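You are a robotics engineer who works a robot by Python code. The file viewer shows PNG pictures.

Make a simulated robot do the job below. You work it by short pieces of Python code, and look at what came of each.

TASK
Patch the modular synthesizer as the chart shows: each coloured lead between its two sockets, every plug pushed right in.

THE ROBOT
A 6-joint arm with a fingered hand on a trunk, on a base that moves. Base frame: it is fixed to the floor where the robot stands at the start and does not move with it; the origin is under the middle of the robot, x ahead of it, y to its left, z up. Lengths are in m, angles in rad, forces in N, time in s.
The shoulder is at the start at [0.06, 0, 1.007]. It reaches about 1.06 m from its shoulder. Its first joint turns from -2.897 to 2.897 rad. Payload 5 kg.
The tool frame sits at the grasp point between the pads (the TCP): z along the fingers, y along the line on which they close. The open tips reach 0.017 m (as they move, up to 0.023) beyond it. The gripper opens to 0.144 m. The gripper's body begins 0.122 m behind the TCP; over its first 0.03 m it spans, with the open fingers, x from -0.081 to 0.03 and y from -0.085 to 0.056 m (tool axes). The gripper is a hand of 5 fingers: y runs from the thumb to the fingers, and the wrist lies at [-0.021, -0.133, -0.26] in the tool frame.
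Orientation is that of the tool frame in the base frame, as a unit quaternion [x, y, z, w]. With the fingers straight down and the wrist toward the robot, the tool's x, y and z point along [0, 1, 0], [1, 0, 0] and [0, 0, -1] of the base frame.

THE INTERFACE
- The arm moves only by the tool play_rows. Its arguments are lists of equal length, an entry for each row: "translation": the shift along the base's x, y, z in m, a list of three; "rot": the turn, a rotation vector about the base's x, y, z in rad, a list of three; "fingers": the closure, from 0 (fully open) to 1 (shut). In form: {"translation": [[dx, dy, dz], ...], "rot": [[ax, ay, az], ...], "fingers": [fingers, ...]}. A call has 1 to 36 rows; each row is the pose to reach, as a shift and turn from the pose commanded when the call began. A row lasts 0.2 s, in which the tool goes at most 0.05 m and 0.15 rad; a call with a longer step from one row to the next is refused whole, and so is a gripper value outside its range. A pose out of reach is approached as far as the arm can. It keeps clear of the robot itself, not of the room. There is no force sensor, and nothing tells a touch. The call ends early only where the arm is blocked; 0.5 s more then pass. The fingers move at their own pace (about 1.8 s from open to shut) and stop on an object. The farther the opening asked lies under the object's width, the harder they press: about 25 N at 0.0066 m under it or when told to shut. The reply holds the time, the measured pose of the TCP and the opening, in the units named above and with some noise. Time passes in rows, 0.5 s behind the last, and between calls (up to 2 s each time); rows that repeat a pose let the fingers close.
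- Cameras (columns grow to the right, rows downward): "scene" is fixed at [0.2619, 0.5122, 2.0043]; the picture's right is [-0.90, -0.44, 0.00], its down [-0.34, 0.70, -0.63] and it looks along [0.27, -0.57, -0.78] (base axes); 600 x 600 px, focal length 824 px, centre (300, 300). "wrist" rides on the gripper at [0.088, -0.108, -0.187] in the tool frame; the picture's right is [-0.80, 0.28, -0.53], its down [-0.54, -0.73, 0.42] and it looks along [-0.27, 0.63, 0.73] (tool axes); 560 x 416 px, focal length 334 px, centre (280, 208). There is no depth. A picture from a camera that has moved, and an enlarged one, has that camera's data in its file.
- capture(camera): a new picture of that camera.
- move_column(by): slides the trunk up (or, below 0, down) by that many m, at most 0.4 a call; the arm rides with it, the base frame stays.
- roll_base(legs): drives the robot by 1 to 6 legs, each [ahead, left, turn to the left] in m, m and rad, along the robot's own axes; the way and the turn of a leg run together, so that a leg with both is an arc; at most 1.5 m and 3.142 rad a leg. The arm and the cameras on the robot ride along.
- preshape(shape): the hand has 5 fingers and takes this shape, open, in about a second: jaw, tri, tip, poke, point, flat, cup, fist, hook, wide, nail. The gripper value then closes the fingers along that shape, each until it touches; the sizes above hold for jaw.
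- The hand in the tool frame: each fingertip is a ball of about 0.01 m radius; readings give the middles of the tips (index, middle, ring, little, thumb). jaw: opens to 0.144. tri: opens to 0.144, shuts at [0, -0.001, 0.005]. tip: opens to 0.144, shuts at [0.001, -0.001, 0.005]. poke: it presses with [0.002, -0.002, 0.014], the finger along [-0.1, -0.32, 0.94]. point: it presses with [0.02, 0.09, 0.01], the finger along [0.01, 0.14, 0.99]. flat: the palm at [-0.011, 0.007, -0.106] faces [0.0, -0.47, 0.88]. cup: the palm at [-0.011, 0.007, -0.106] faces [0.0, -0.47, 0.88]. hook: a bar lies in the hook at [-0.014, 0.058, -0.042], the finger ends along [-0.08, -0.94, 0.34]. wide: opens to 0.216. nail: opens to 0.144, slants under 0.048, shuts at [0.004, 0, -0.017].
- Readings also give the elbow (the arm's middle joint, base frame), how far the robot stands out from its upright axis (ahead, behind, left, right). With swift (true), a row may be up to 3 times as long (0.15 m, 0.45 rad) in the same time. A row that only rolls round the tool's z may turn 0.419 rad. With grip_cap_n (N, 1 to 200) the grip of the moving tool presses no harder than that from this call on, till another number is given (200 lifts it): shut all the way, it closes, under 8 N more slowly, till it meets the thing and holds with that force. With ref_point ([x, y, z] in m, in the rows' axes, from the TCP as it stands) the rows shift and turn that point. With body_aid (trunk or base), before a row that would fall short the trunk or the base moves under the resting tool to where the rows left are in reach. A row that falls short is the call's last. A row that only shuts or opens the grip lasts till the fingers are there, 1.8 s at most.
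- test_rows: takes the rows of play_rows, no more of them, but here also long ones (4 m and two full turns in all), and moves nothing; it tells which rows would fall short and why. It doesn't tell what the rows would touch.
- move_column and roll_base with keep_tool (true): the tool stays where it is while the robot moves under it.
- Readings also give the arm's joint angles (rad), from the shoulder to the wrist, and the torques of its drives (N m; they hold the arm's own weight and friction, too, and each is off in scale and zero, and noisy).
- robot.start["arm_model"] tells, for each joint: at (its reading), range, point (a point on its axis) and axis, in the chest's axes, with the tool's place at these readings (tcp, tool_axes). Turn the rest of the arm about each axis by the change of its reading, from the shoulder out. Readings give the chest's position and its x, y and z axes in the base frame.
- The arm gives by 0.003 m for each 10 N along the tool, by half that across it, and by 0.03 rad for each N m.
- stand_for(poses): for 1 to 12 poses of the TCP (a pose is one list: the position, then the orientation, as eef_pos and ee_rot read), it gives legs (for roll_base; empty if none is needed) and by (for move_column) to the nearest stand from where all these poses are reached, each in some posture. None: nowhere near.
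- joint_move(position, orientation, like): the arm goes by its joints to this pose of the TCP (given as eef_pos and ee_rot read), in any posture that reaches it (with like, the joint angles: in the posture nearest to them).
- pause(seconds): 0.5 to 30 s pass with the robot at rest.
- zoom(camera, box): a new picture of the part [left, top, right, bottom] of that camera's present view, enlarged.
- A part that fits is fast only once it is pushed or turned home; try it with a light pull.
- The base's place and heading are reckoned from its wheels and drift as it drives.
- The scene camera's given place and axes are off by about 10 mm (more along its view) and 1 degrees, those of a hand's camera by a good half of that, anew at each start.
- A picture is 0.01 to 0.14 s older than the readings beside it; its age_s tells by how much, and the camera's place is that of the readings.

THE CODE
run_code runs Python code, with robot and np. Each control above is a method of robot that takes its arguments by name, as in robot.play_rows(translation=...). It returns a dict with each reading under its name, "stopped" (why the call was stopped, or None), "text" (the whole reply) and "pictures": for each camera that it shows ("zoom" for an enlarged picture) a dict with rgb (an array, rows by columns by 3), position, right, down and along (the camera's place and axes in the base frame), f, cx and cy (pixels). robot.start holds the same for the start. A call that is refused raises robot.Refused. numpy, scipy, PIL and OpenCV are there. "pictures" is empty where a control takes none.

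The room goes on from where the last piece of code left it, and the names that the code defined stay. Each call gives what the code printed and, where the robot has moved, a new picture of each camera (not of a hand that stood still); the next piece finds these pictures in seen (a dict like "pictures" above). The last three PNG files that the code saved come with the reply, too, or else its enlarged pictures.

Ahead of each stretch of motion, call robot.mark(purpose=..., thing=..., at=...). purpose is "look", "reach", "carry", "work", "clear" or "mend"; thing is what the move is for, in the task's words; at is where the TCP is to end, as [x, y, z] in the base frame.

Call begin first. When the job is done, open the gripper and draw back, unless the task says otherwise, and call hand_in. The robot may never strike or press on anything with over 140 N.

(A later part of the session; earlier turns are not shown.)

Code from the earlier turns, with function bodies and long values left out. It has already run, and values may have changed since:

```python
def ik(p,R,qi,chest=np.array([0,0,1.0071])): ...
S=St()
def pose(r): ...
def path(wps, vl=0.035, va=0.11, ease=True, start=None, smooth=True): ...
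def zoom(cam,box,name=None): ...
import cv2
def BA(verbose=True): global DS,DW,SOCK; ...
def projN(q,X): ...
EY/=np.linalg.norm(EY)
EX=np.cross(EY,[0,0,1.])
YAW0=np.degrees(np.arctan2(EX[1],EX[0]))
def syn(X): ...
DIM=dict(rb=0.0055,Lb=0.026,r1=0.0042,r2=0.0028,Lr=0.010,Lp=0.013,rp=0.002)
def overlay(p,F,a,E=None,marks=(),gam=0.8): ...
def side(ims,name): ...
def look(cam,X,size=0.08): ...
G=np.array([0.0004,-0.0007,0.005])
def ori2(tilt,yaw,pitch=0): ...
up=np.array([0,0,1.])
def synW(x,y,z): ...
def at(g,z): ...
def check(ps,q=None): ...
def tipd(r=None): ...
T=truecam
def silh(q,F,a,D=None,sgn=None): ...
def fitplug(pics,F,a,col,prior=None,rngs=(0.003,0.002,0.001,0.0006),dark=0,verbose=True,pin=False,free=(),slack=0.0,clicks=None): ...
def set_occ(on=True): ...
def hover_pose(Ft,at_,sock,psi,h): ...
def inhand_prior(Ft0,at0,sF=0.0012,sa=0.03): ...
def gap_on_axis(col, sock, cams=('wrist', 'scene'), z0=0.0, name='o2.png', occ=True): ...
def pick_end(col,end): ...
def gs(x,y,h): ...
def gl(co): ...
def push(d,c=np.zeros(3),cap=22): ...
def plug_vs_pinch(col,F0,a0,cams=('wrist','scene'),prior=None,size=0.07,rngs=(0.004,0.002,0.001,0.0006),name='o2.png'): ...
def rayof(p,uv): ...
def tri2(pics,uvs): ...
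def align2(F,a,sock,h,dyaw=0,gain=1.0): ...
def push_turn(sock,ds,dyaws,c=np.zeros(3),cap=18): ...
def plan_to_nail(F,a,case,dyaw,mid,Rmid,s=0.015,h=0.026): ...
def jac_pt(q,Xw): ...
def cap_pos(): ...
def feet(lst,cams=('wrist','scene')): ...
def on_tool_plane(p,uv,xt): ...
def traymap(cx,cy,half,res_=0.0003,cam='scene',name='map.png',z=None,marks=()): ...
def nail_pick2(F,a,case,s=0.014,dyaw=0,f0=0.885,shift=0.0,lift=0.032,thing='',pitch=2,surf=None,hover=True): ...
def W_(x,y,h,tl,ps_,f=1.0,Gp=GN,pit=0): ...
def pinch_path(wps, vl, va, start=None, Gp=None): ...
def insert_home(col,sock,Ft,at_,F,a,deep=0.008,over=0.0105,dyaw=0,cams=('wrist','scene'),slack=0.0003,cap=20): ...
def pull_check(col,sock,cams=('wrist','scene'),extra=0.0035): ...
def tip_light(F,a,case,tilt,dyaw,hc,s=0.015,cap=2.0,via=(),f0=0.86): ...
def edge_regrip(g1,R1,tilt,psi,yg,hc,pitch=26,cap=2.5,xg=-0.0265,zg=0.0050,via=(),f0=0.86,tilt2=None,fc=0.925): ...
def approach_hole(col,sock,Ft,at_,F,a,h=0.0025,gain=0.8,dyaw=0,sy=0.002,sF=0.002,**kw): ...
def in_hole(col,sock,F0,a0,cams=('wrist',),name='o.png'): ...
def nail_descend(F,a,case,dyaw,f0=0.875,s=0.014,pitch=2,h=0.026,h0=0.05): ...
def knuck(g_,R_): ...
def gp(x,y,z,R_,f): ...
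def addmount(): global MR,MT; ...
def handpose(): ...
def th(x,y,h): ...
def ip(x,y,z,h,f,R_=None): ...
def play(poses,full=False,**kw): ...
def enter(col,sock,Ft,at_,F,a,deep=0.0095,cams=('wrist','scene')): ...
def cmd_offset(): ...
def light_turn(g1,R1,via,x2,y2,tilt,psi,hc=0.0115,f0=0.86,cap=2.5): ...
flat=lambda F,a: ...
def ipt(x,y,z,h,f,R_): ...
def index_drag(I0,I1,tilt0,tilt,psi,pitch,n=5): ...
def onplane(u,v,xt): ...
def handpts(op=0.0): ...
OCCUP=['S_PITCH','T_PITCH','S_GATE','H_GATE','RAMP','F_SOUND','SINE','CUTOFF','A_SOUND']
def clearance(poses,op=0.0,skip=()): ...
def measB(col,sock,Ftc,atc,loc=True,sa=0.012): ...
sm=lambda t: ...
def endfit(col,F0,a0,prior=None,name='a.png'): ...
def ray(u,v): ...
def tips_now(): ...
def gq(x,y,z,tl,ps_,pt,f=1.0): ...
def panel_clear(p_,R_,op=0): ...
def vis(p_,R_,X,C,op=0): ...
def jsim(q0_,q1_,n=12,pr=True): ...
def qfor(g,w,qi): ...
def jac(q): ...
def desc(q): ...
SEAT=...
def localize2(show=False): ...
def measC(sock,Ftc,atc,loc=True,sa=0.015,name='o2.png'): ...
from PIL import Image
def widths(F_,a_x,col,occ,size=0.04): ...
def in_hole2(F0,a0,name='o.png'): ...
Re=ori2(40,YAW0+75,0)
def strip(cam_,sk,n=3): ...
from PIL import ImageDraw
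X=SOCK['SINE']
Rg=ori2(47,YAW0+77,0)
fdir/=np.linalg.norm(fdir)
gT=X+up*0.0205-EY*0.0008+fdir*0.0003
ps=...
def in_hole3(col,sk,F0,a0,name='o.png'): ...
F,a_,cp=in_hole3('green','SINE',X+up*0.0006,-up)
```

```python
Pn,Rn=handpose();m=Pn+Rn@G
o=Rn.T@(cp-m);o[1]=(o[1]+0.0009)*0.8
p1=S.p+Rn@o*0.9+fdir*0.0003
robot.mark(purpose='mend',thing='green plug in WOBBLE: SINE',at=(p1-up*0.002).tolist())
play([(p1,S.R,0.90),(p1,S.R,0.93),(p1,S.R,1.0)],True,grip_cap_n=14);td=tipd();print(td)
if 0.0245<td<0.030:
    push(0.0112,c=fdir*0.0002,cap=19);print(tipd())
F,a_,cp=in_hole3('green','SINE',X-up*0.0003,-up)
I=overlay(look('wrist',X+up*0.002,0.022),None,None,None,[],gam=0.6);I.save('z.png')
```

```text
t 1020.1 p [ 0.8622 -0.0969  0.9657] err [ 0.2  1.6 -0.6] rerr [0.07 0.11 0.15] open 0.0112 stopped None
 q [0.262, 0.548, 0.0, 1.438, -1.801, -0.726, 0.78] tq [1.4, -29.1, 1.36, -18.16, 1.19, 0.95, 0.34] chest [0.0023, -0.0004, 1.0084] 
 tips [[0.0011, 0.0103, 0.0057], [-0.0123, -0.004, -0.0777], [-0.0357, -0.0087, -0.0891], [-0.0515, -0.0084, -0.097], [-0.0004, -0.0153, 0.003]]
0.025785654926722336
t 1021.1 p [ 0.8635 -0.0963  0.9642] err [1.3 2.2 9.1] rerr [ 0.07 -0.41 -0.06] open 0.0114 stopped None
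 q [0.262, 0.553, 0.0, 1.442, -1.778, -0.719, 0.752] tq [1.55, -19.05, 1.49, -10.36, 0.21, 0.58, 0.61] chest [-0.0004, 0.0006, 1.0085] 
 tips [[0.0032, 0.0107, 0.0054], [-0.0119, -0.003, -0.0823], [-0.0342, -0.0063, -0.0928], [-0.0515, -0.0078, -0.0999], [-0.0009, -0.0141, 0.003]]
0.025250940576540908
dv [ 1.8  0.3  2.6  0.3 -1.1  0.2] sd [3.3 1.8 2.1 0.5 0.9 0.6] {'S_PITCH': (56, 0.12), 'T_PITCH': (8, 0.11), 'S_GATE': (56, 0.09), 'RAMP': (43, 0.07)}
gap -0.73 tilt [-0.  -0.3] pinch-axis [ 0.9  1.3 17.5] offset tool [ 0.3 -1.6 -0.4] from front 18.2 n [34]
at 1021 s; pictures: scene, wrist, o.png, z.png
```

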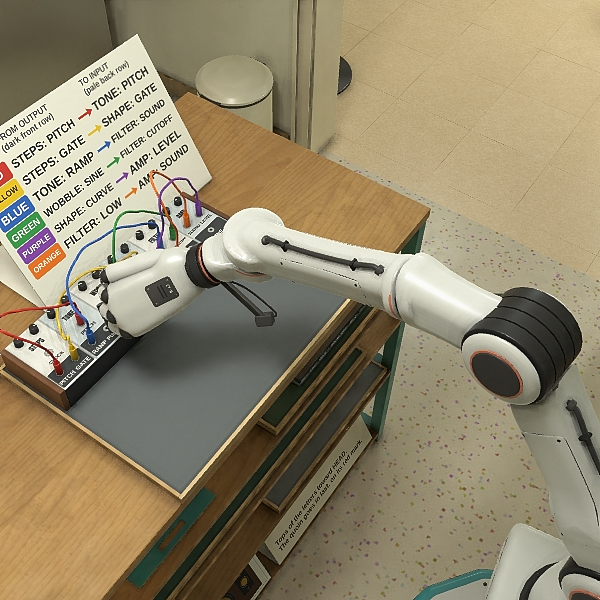

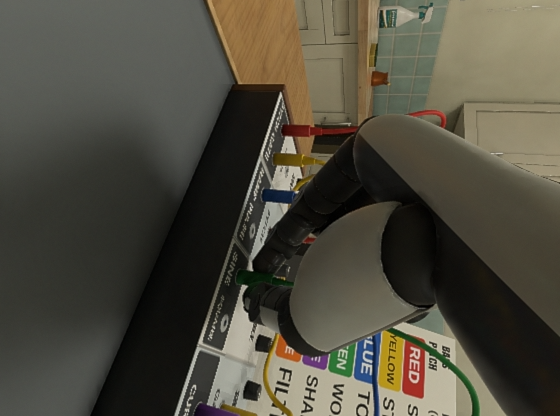

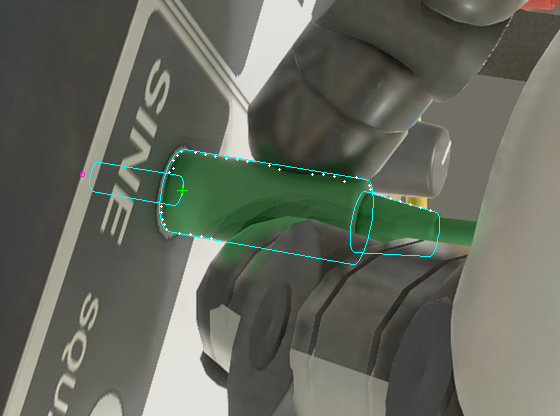

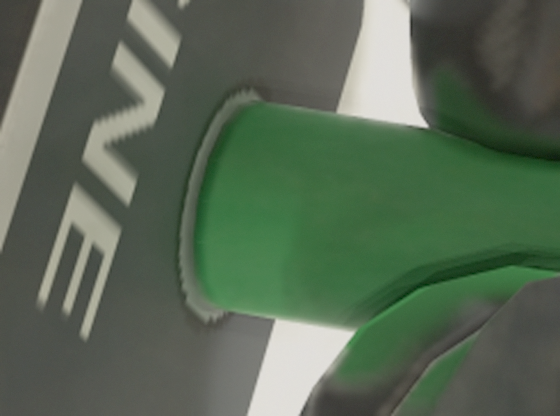

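```python
ez=pose(S.last)[0][2]-S.p[2];D=max(ez,0)+0.0016;p0=S.p.copy()
robot.mark(purpose='work',thing='light pull on green plug in WOBBLE: SINE',at=(p0+up*D).tolist())
play([(p0+up*D*k_,S.R,1.0) for k_ in (0.33,0.66,0.9,1.0)],True,grip_cap_n=15)
F,a_,cp=in_hole3('green','SINE',X-up*0.0005,-up)
if (F-X)[2]<-0.0003:
    g0=S.p+S.R@G;R0_=S.R.copy()
    ps=[(S.p-up*0.0008,R0_,0.86)]
    ps+=pinch_path([(g0-fdir*0.026+up*0.012,R0_,0.86)],vl=0.009,va=0.08,start=ps[0])[:-1]
    ps+=[(g_-R_@G,R_,f_) for g_,R_,f_ in path([(g0-fdir*0.064+up*0.030,R0_,0.84),(synW(-0.13,-0.18,0.085),ori2(43,YAW0+76,0),0.45),(synW(-0.18,-0.27,0.12),Re,0.0)],vl=0.024,va=0.08,start=(ps[-1][0]+R0_@G,R0_,0.86))]
    ps+=[ps[-1]]*2
    check(ps)
    robot.mark(purpose='clear',thing='green plug in WOBBLE: SINE',at=ps[-1][0].tolist())
    play(ps,True,grip_cap_n=200)
    for sk,col in SEAT.items(): gap_on_axis(col,sk,cams=('scene',),occ=False,name='tmp.png',z0=-0.0005)
    lst=['S_PITCH','S_GATE','RAMP','SINE','CURVE','LOW','T_PITCH','H_GATE','F_SOUND','CUTOFF','A_SOUND','LEVEL']
    A=np.concatenate([strip('scene',sk,1)[:,110:270] for sk in lst],1)
    I=Image.fromarray((255*(A/255).clip(0,1)**0.7).astype(np.uint8));d=ImageDraw.Draw(I)
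    for h in (0,26): d.line([(0,(42-h)*20),(I.width,(42-h)*20)],fill=(0,255,255))
    I.save('strip_scene.png')
    zl=zoom('scene',[0,200,180,400]);zr=zoom('scene',[90,150,250,310])
    side([Image.fromarray(zl['rgb']),Image.fromarray(zr['rgb'])],'pan.png')
```

```text
t 1022.2 p [ 0.8622 -0.0975  0.9655] err [-0.   1.  -0.3] rerr [0.09 0.22 0.14] open 0.0085 stopped None
 q [0.264, 0.55, 0.0, 1.435, -1.801, -0.731, 0.784] tq [2.59, -29.3, 1.4, -19.05, 1.15, 1.38, 0.23] chest [0.0014, -0.0008, 1.0083] 
 tips [[0.0019, 0.0121, 0.0051], [-0.0119, -0.003, -0.0823], [-0.0342, -0.0063, -0.0928], [-0.0515, -0.0078, -0.0999], [0.0014, -0.0133, 0.0038]]
dv [ 2.6  0.4  4.4  0.2 -0.8  0.1] sd [3.4 1.8 2.  0.5 0.9 0.6] {'S_PITCH': (55, 0.12), 'T_PITCH': (11, 0.13), 'S_GATE': (56, 0.07), 'RAMP': (47, 0.09)}
gap -0.77 tilt [-0.5  1.2] pinch-axis [ 0.3  0.6 18.9] offset tool [-0.2 -1.3  0.2] from front 19.7 n [36]
rows 21 ikerr 0.0 max step [0.04 0.06 0.   0.06 0.02 0.06 0.04] min|q6| 0.7 end [ 0.57  0.13  0.    1.72 -1.87 -1.14  1.04]
t 1027.7 p [ 0.6632 -0.1991  1.0669] err [-0.5  0.2  0.7] rerr [ 0.16 -0.05 -0.04] open 0.138 stopped None
 q [0.567, 0.122, 0.0, 1.726, -1.869, -1.141, 1.038] tq [0.85, -19.92, 1.51, -17.75, 1.6, 1.32, 0.33] chest [0.0013, -0.0011, 1.0076] 
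 tips [[-0.0004, 0.081, 0.0035], [-0.0135, -0.0046, -0.0674], [-0.0348, -0.0099, -0.0792], [-0.052, -0.0124, -0.0883], [0.0007, -0.0814, 0.0027]]
red S_PITCH gap mm -1.04 tilt [ 0.7 -0.6] n [54]
red T_PITCH gap mm -0.65 tilt [ 0.4 -0.3] n [41]
yellow S_GATE gap mm -1.02 tilt [ 0.7 -0.6] n [54]
yellow H_GATE gap mm -0.3 tilt [ 0.8 -0.3] n [56]
blue RAMP gap mm -0.82 tilt [ 0.7 -0.4] n [54]
blue F_SOUND gap mm -0.75 tilt [ 0.2 -0.1] n [41]
green CUTOFF gap mm -0.18 tilt [ 0.5 -0.2] n [33]
orange LOW gap mm -0.91 tilt [ 0.7 -0.6] n [56]
orange A_SOUND gap mm -0.57 tilt [ 0.4 -0.1] n [56]
purple LEVEL gap mm -0.74 tilt [ 0.7 -0.4] n [56]
purple CURVE gap mm -0.96 tilt [ 0.8 -0.2] n [56]
green SINE gap mm -0.63 tilt [ 0.1 -0.2] n [54]
at 1028 s; pictures: scene, wrist, tmp.png, strip_scene.png, pan.png
```

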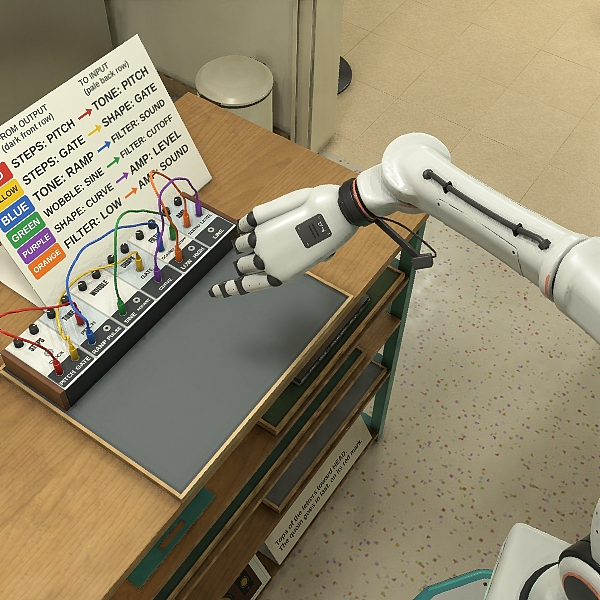

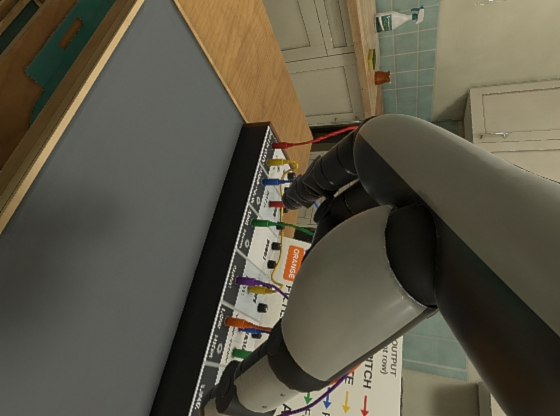

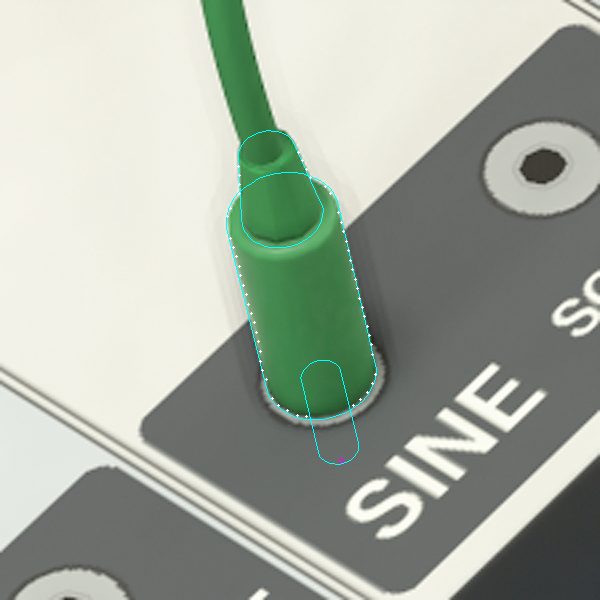

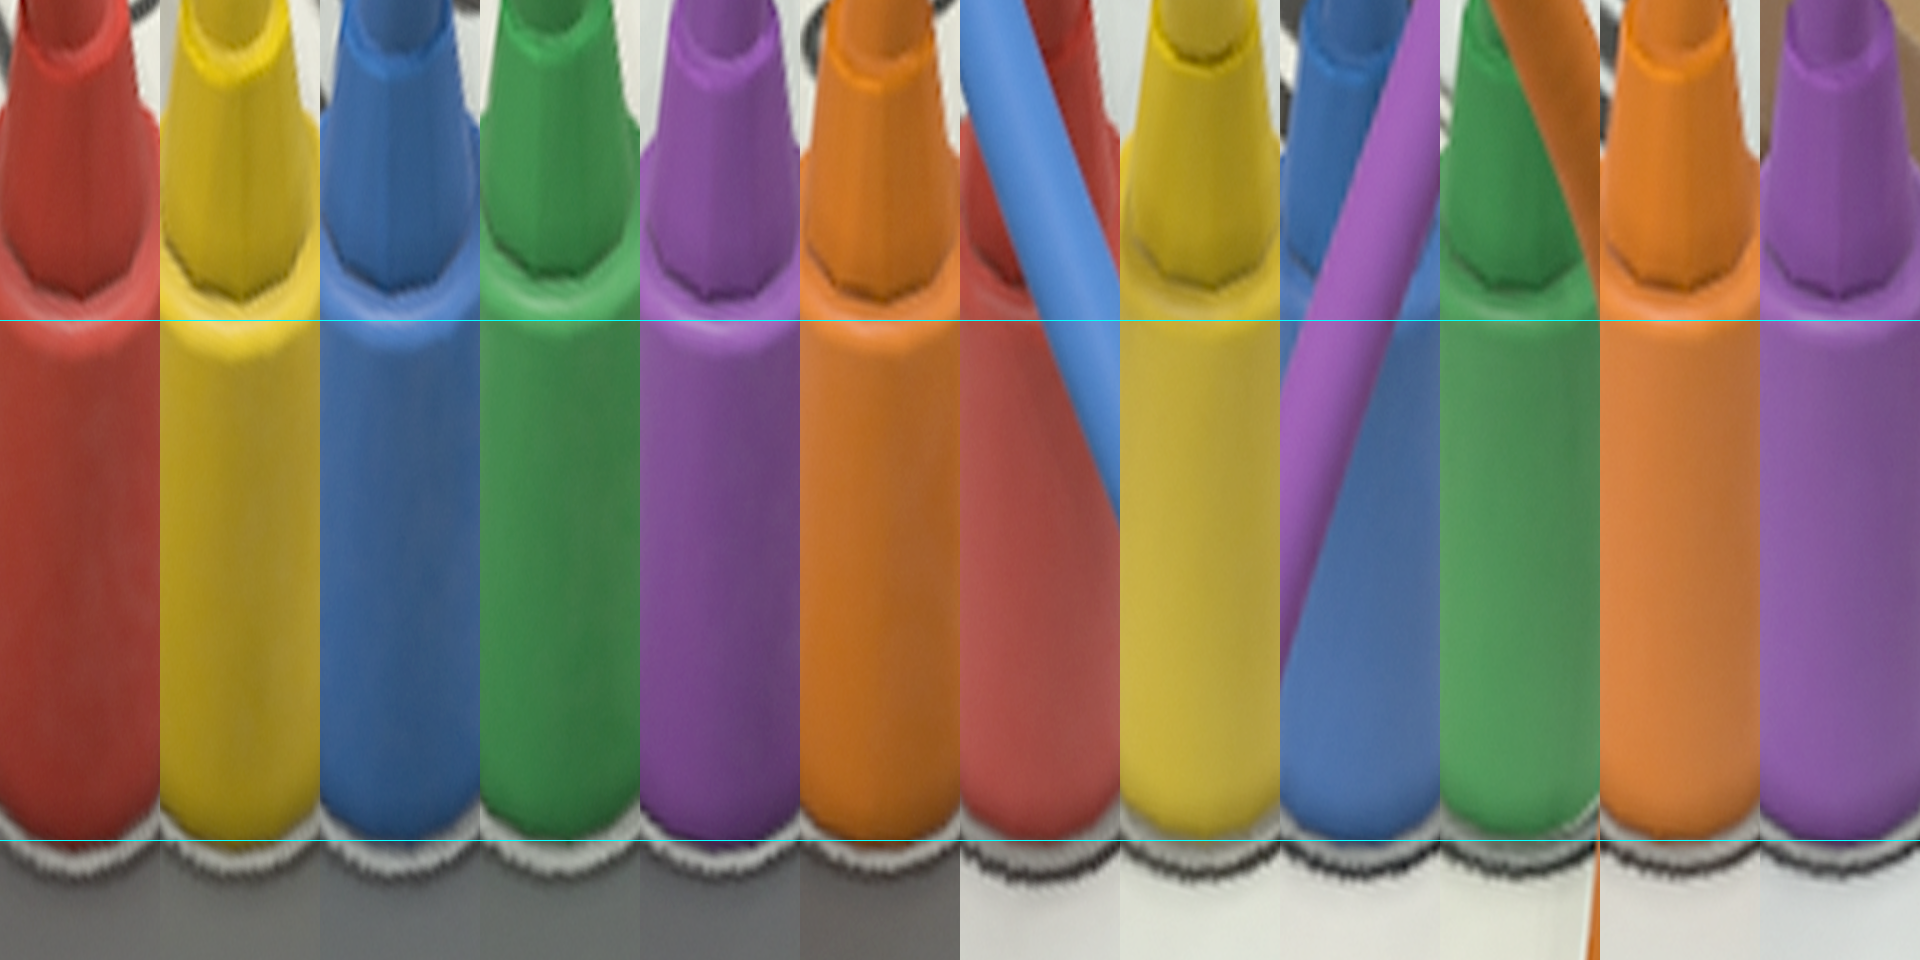

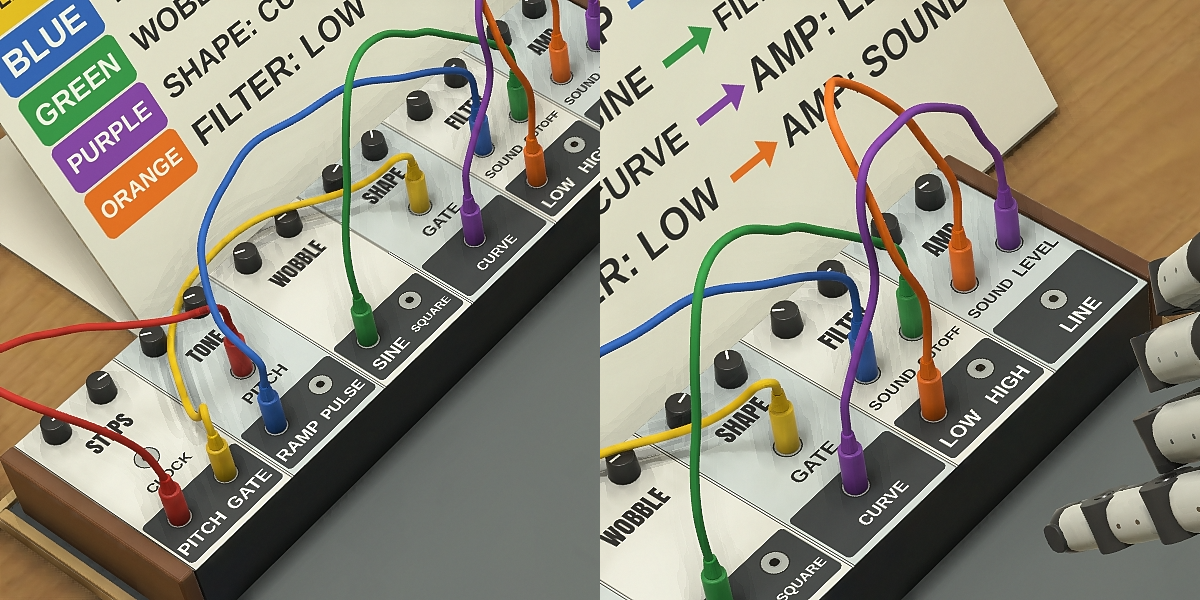

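Request:
hand_in()

```text
Handed in.
```

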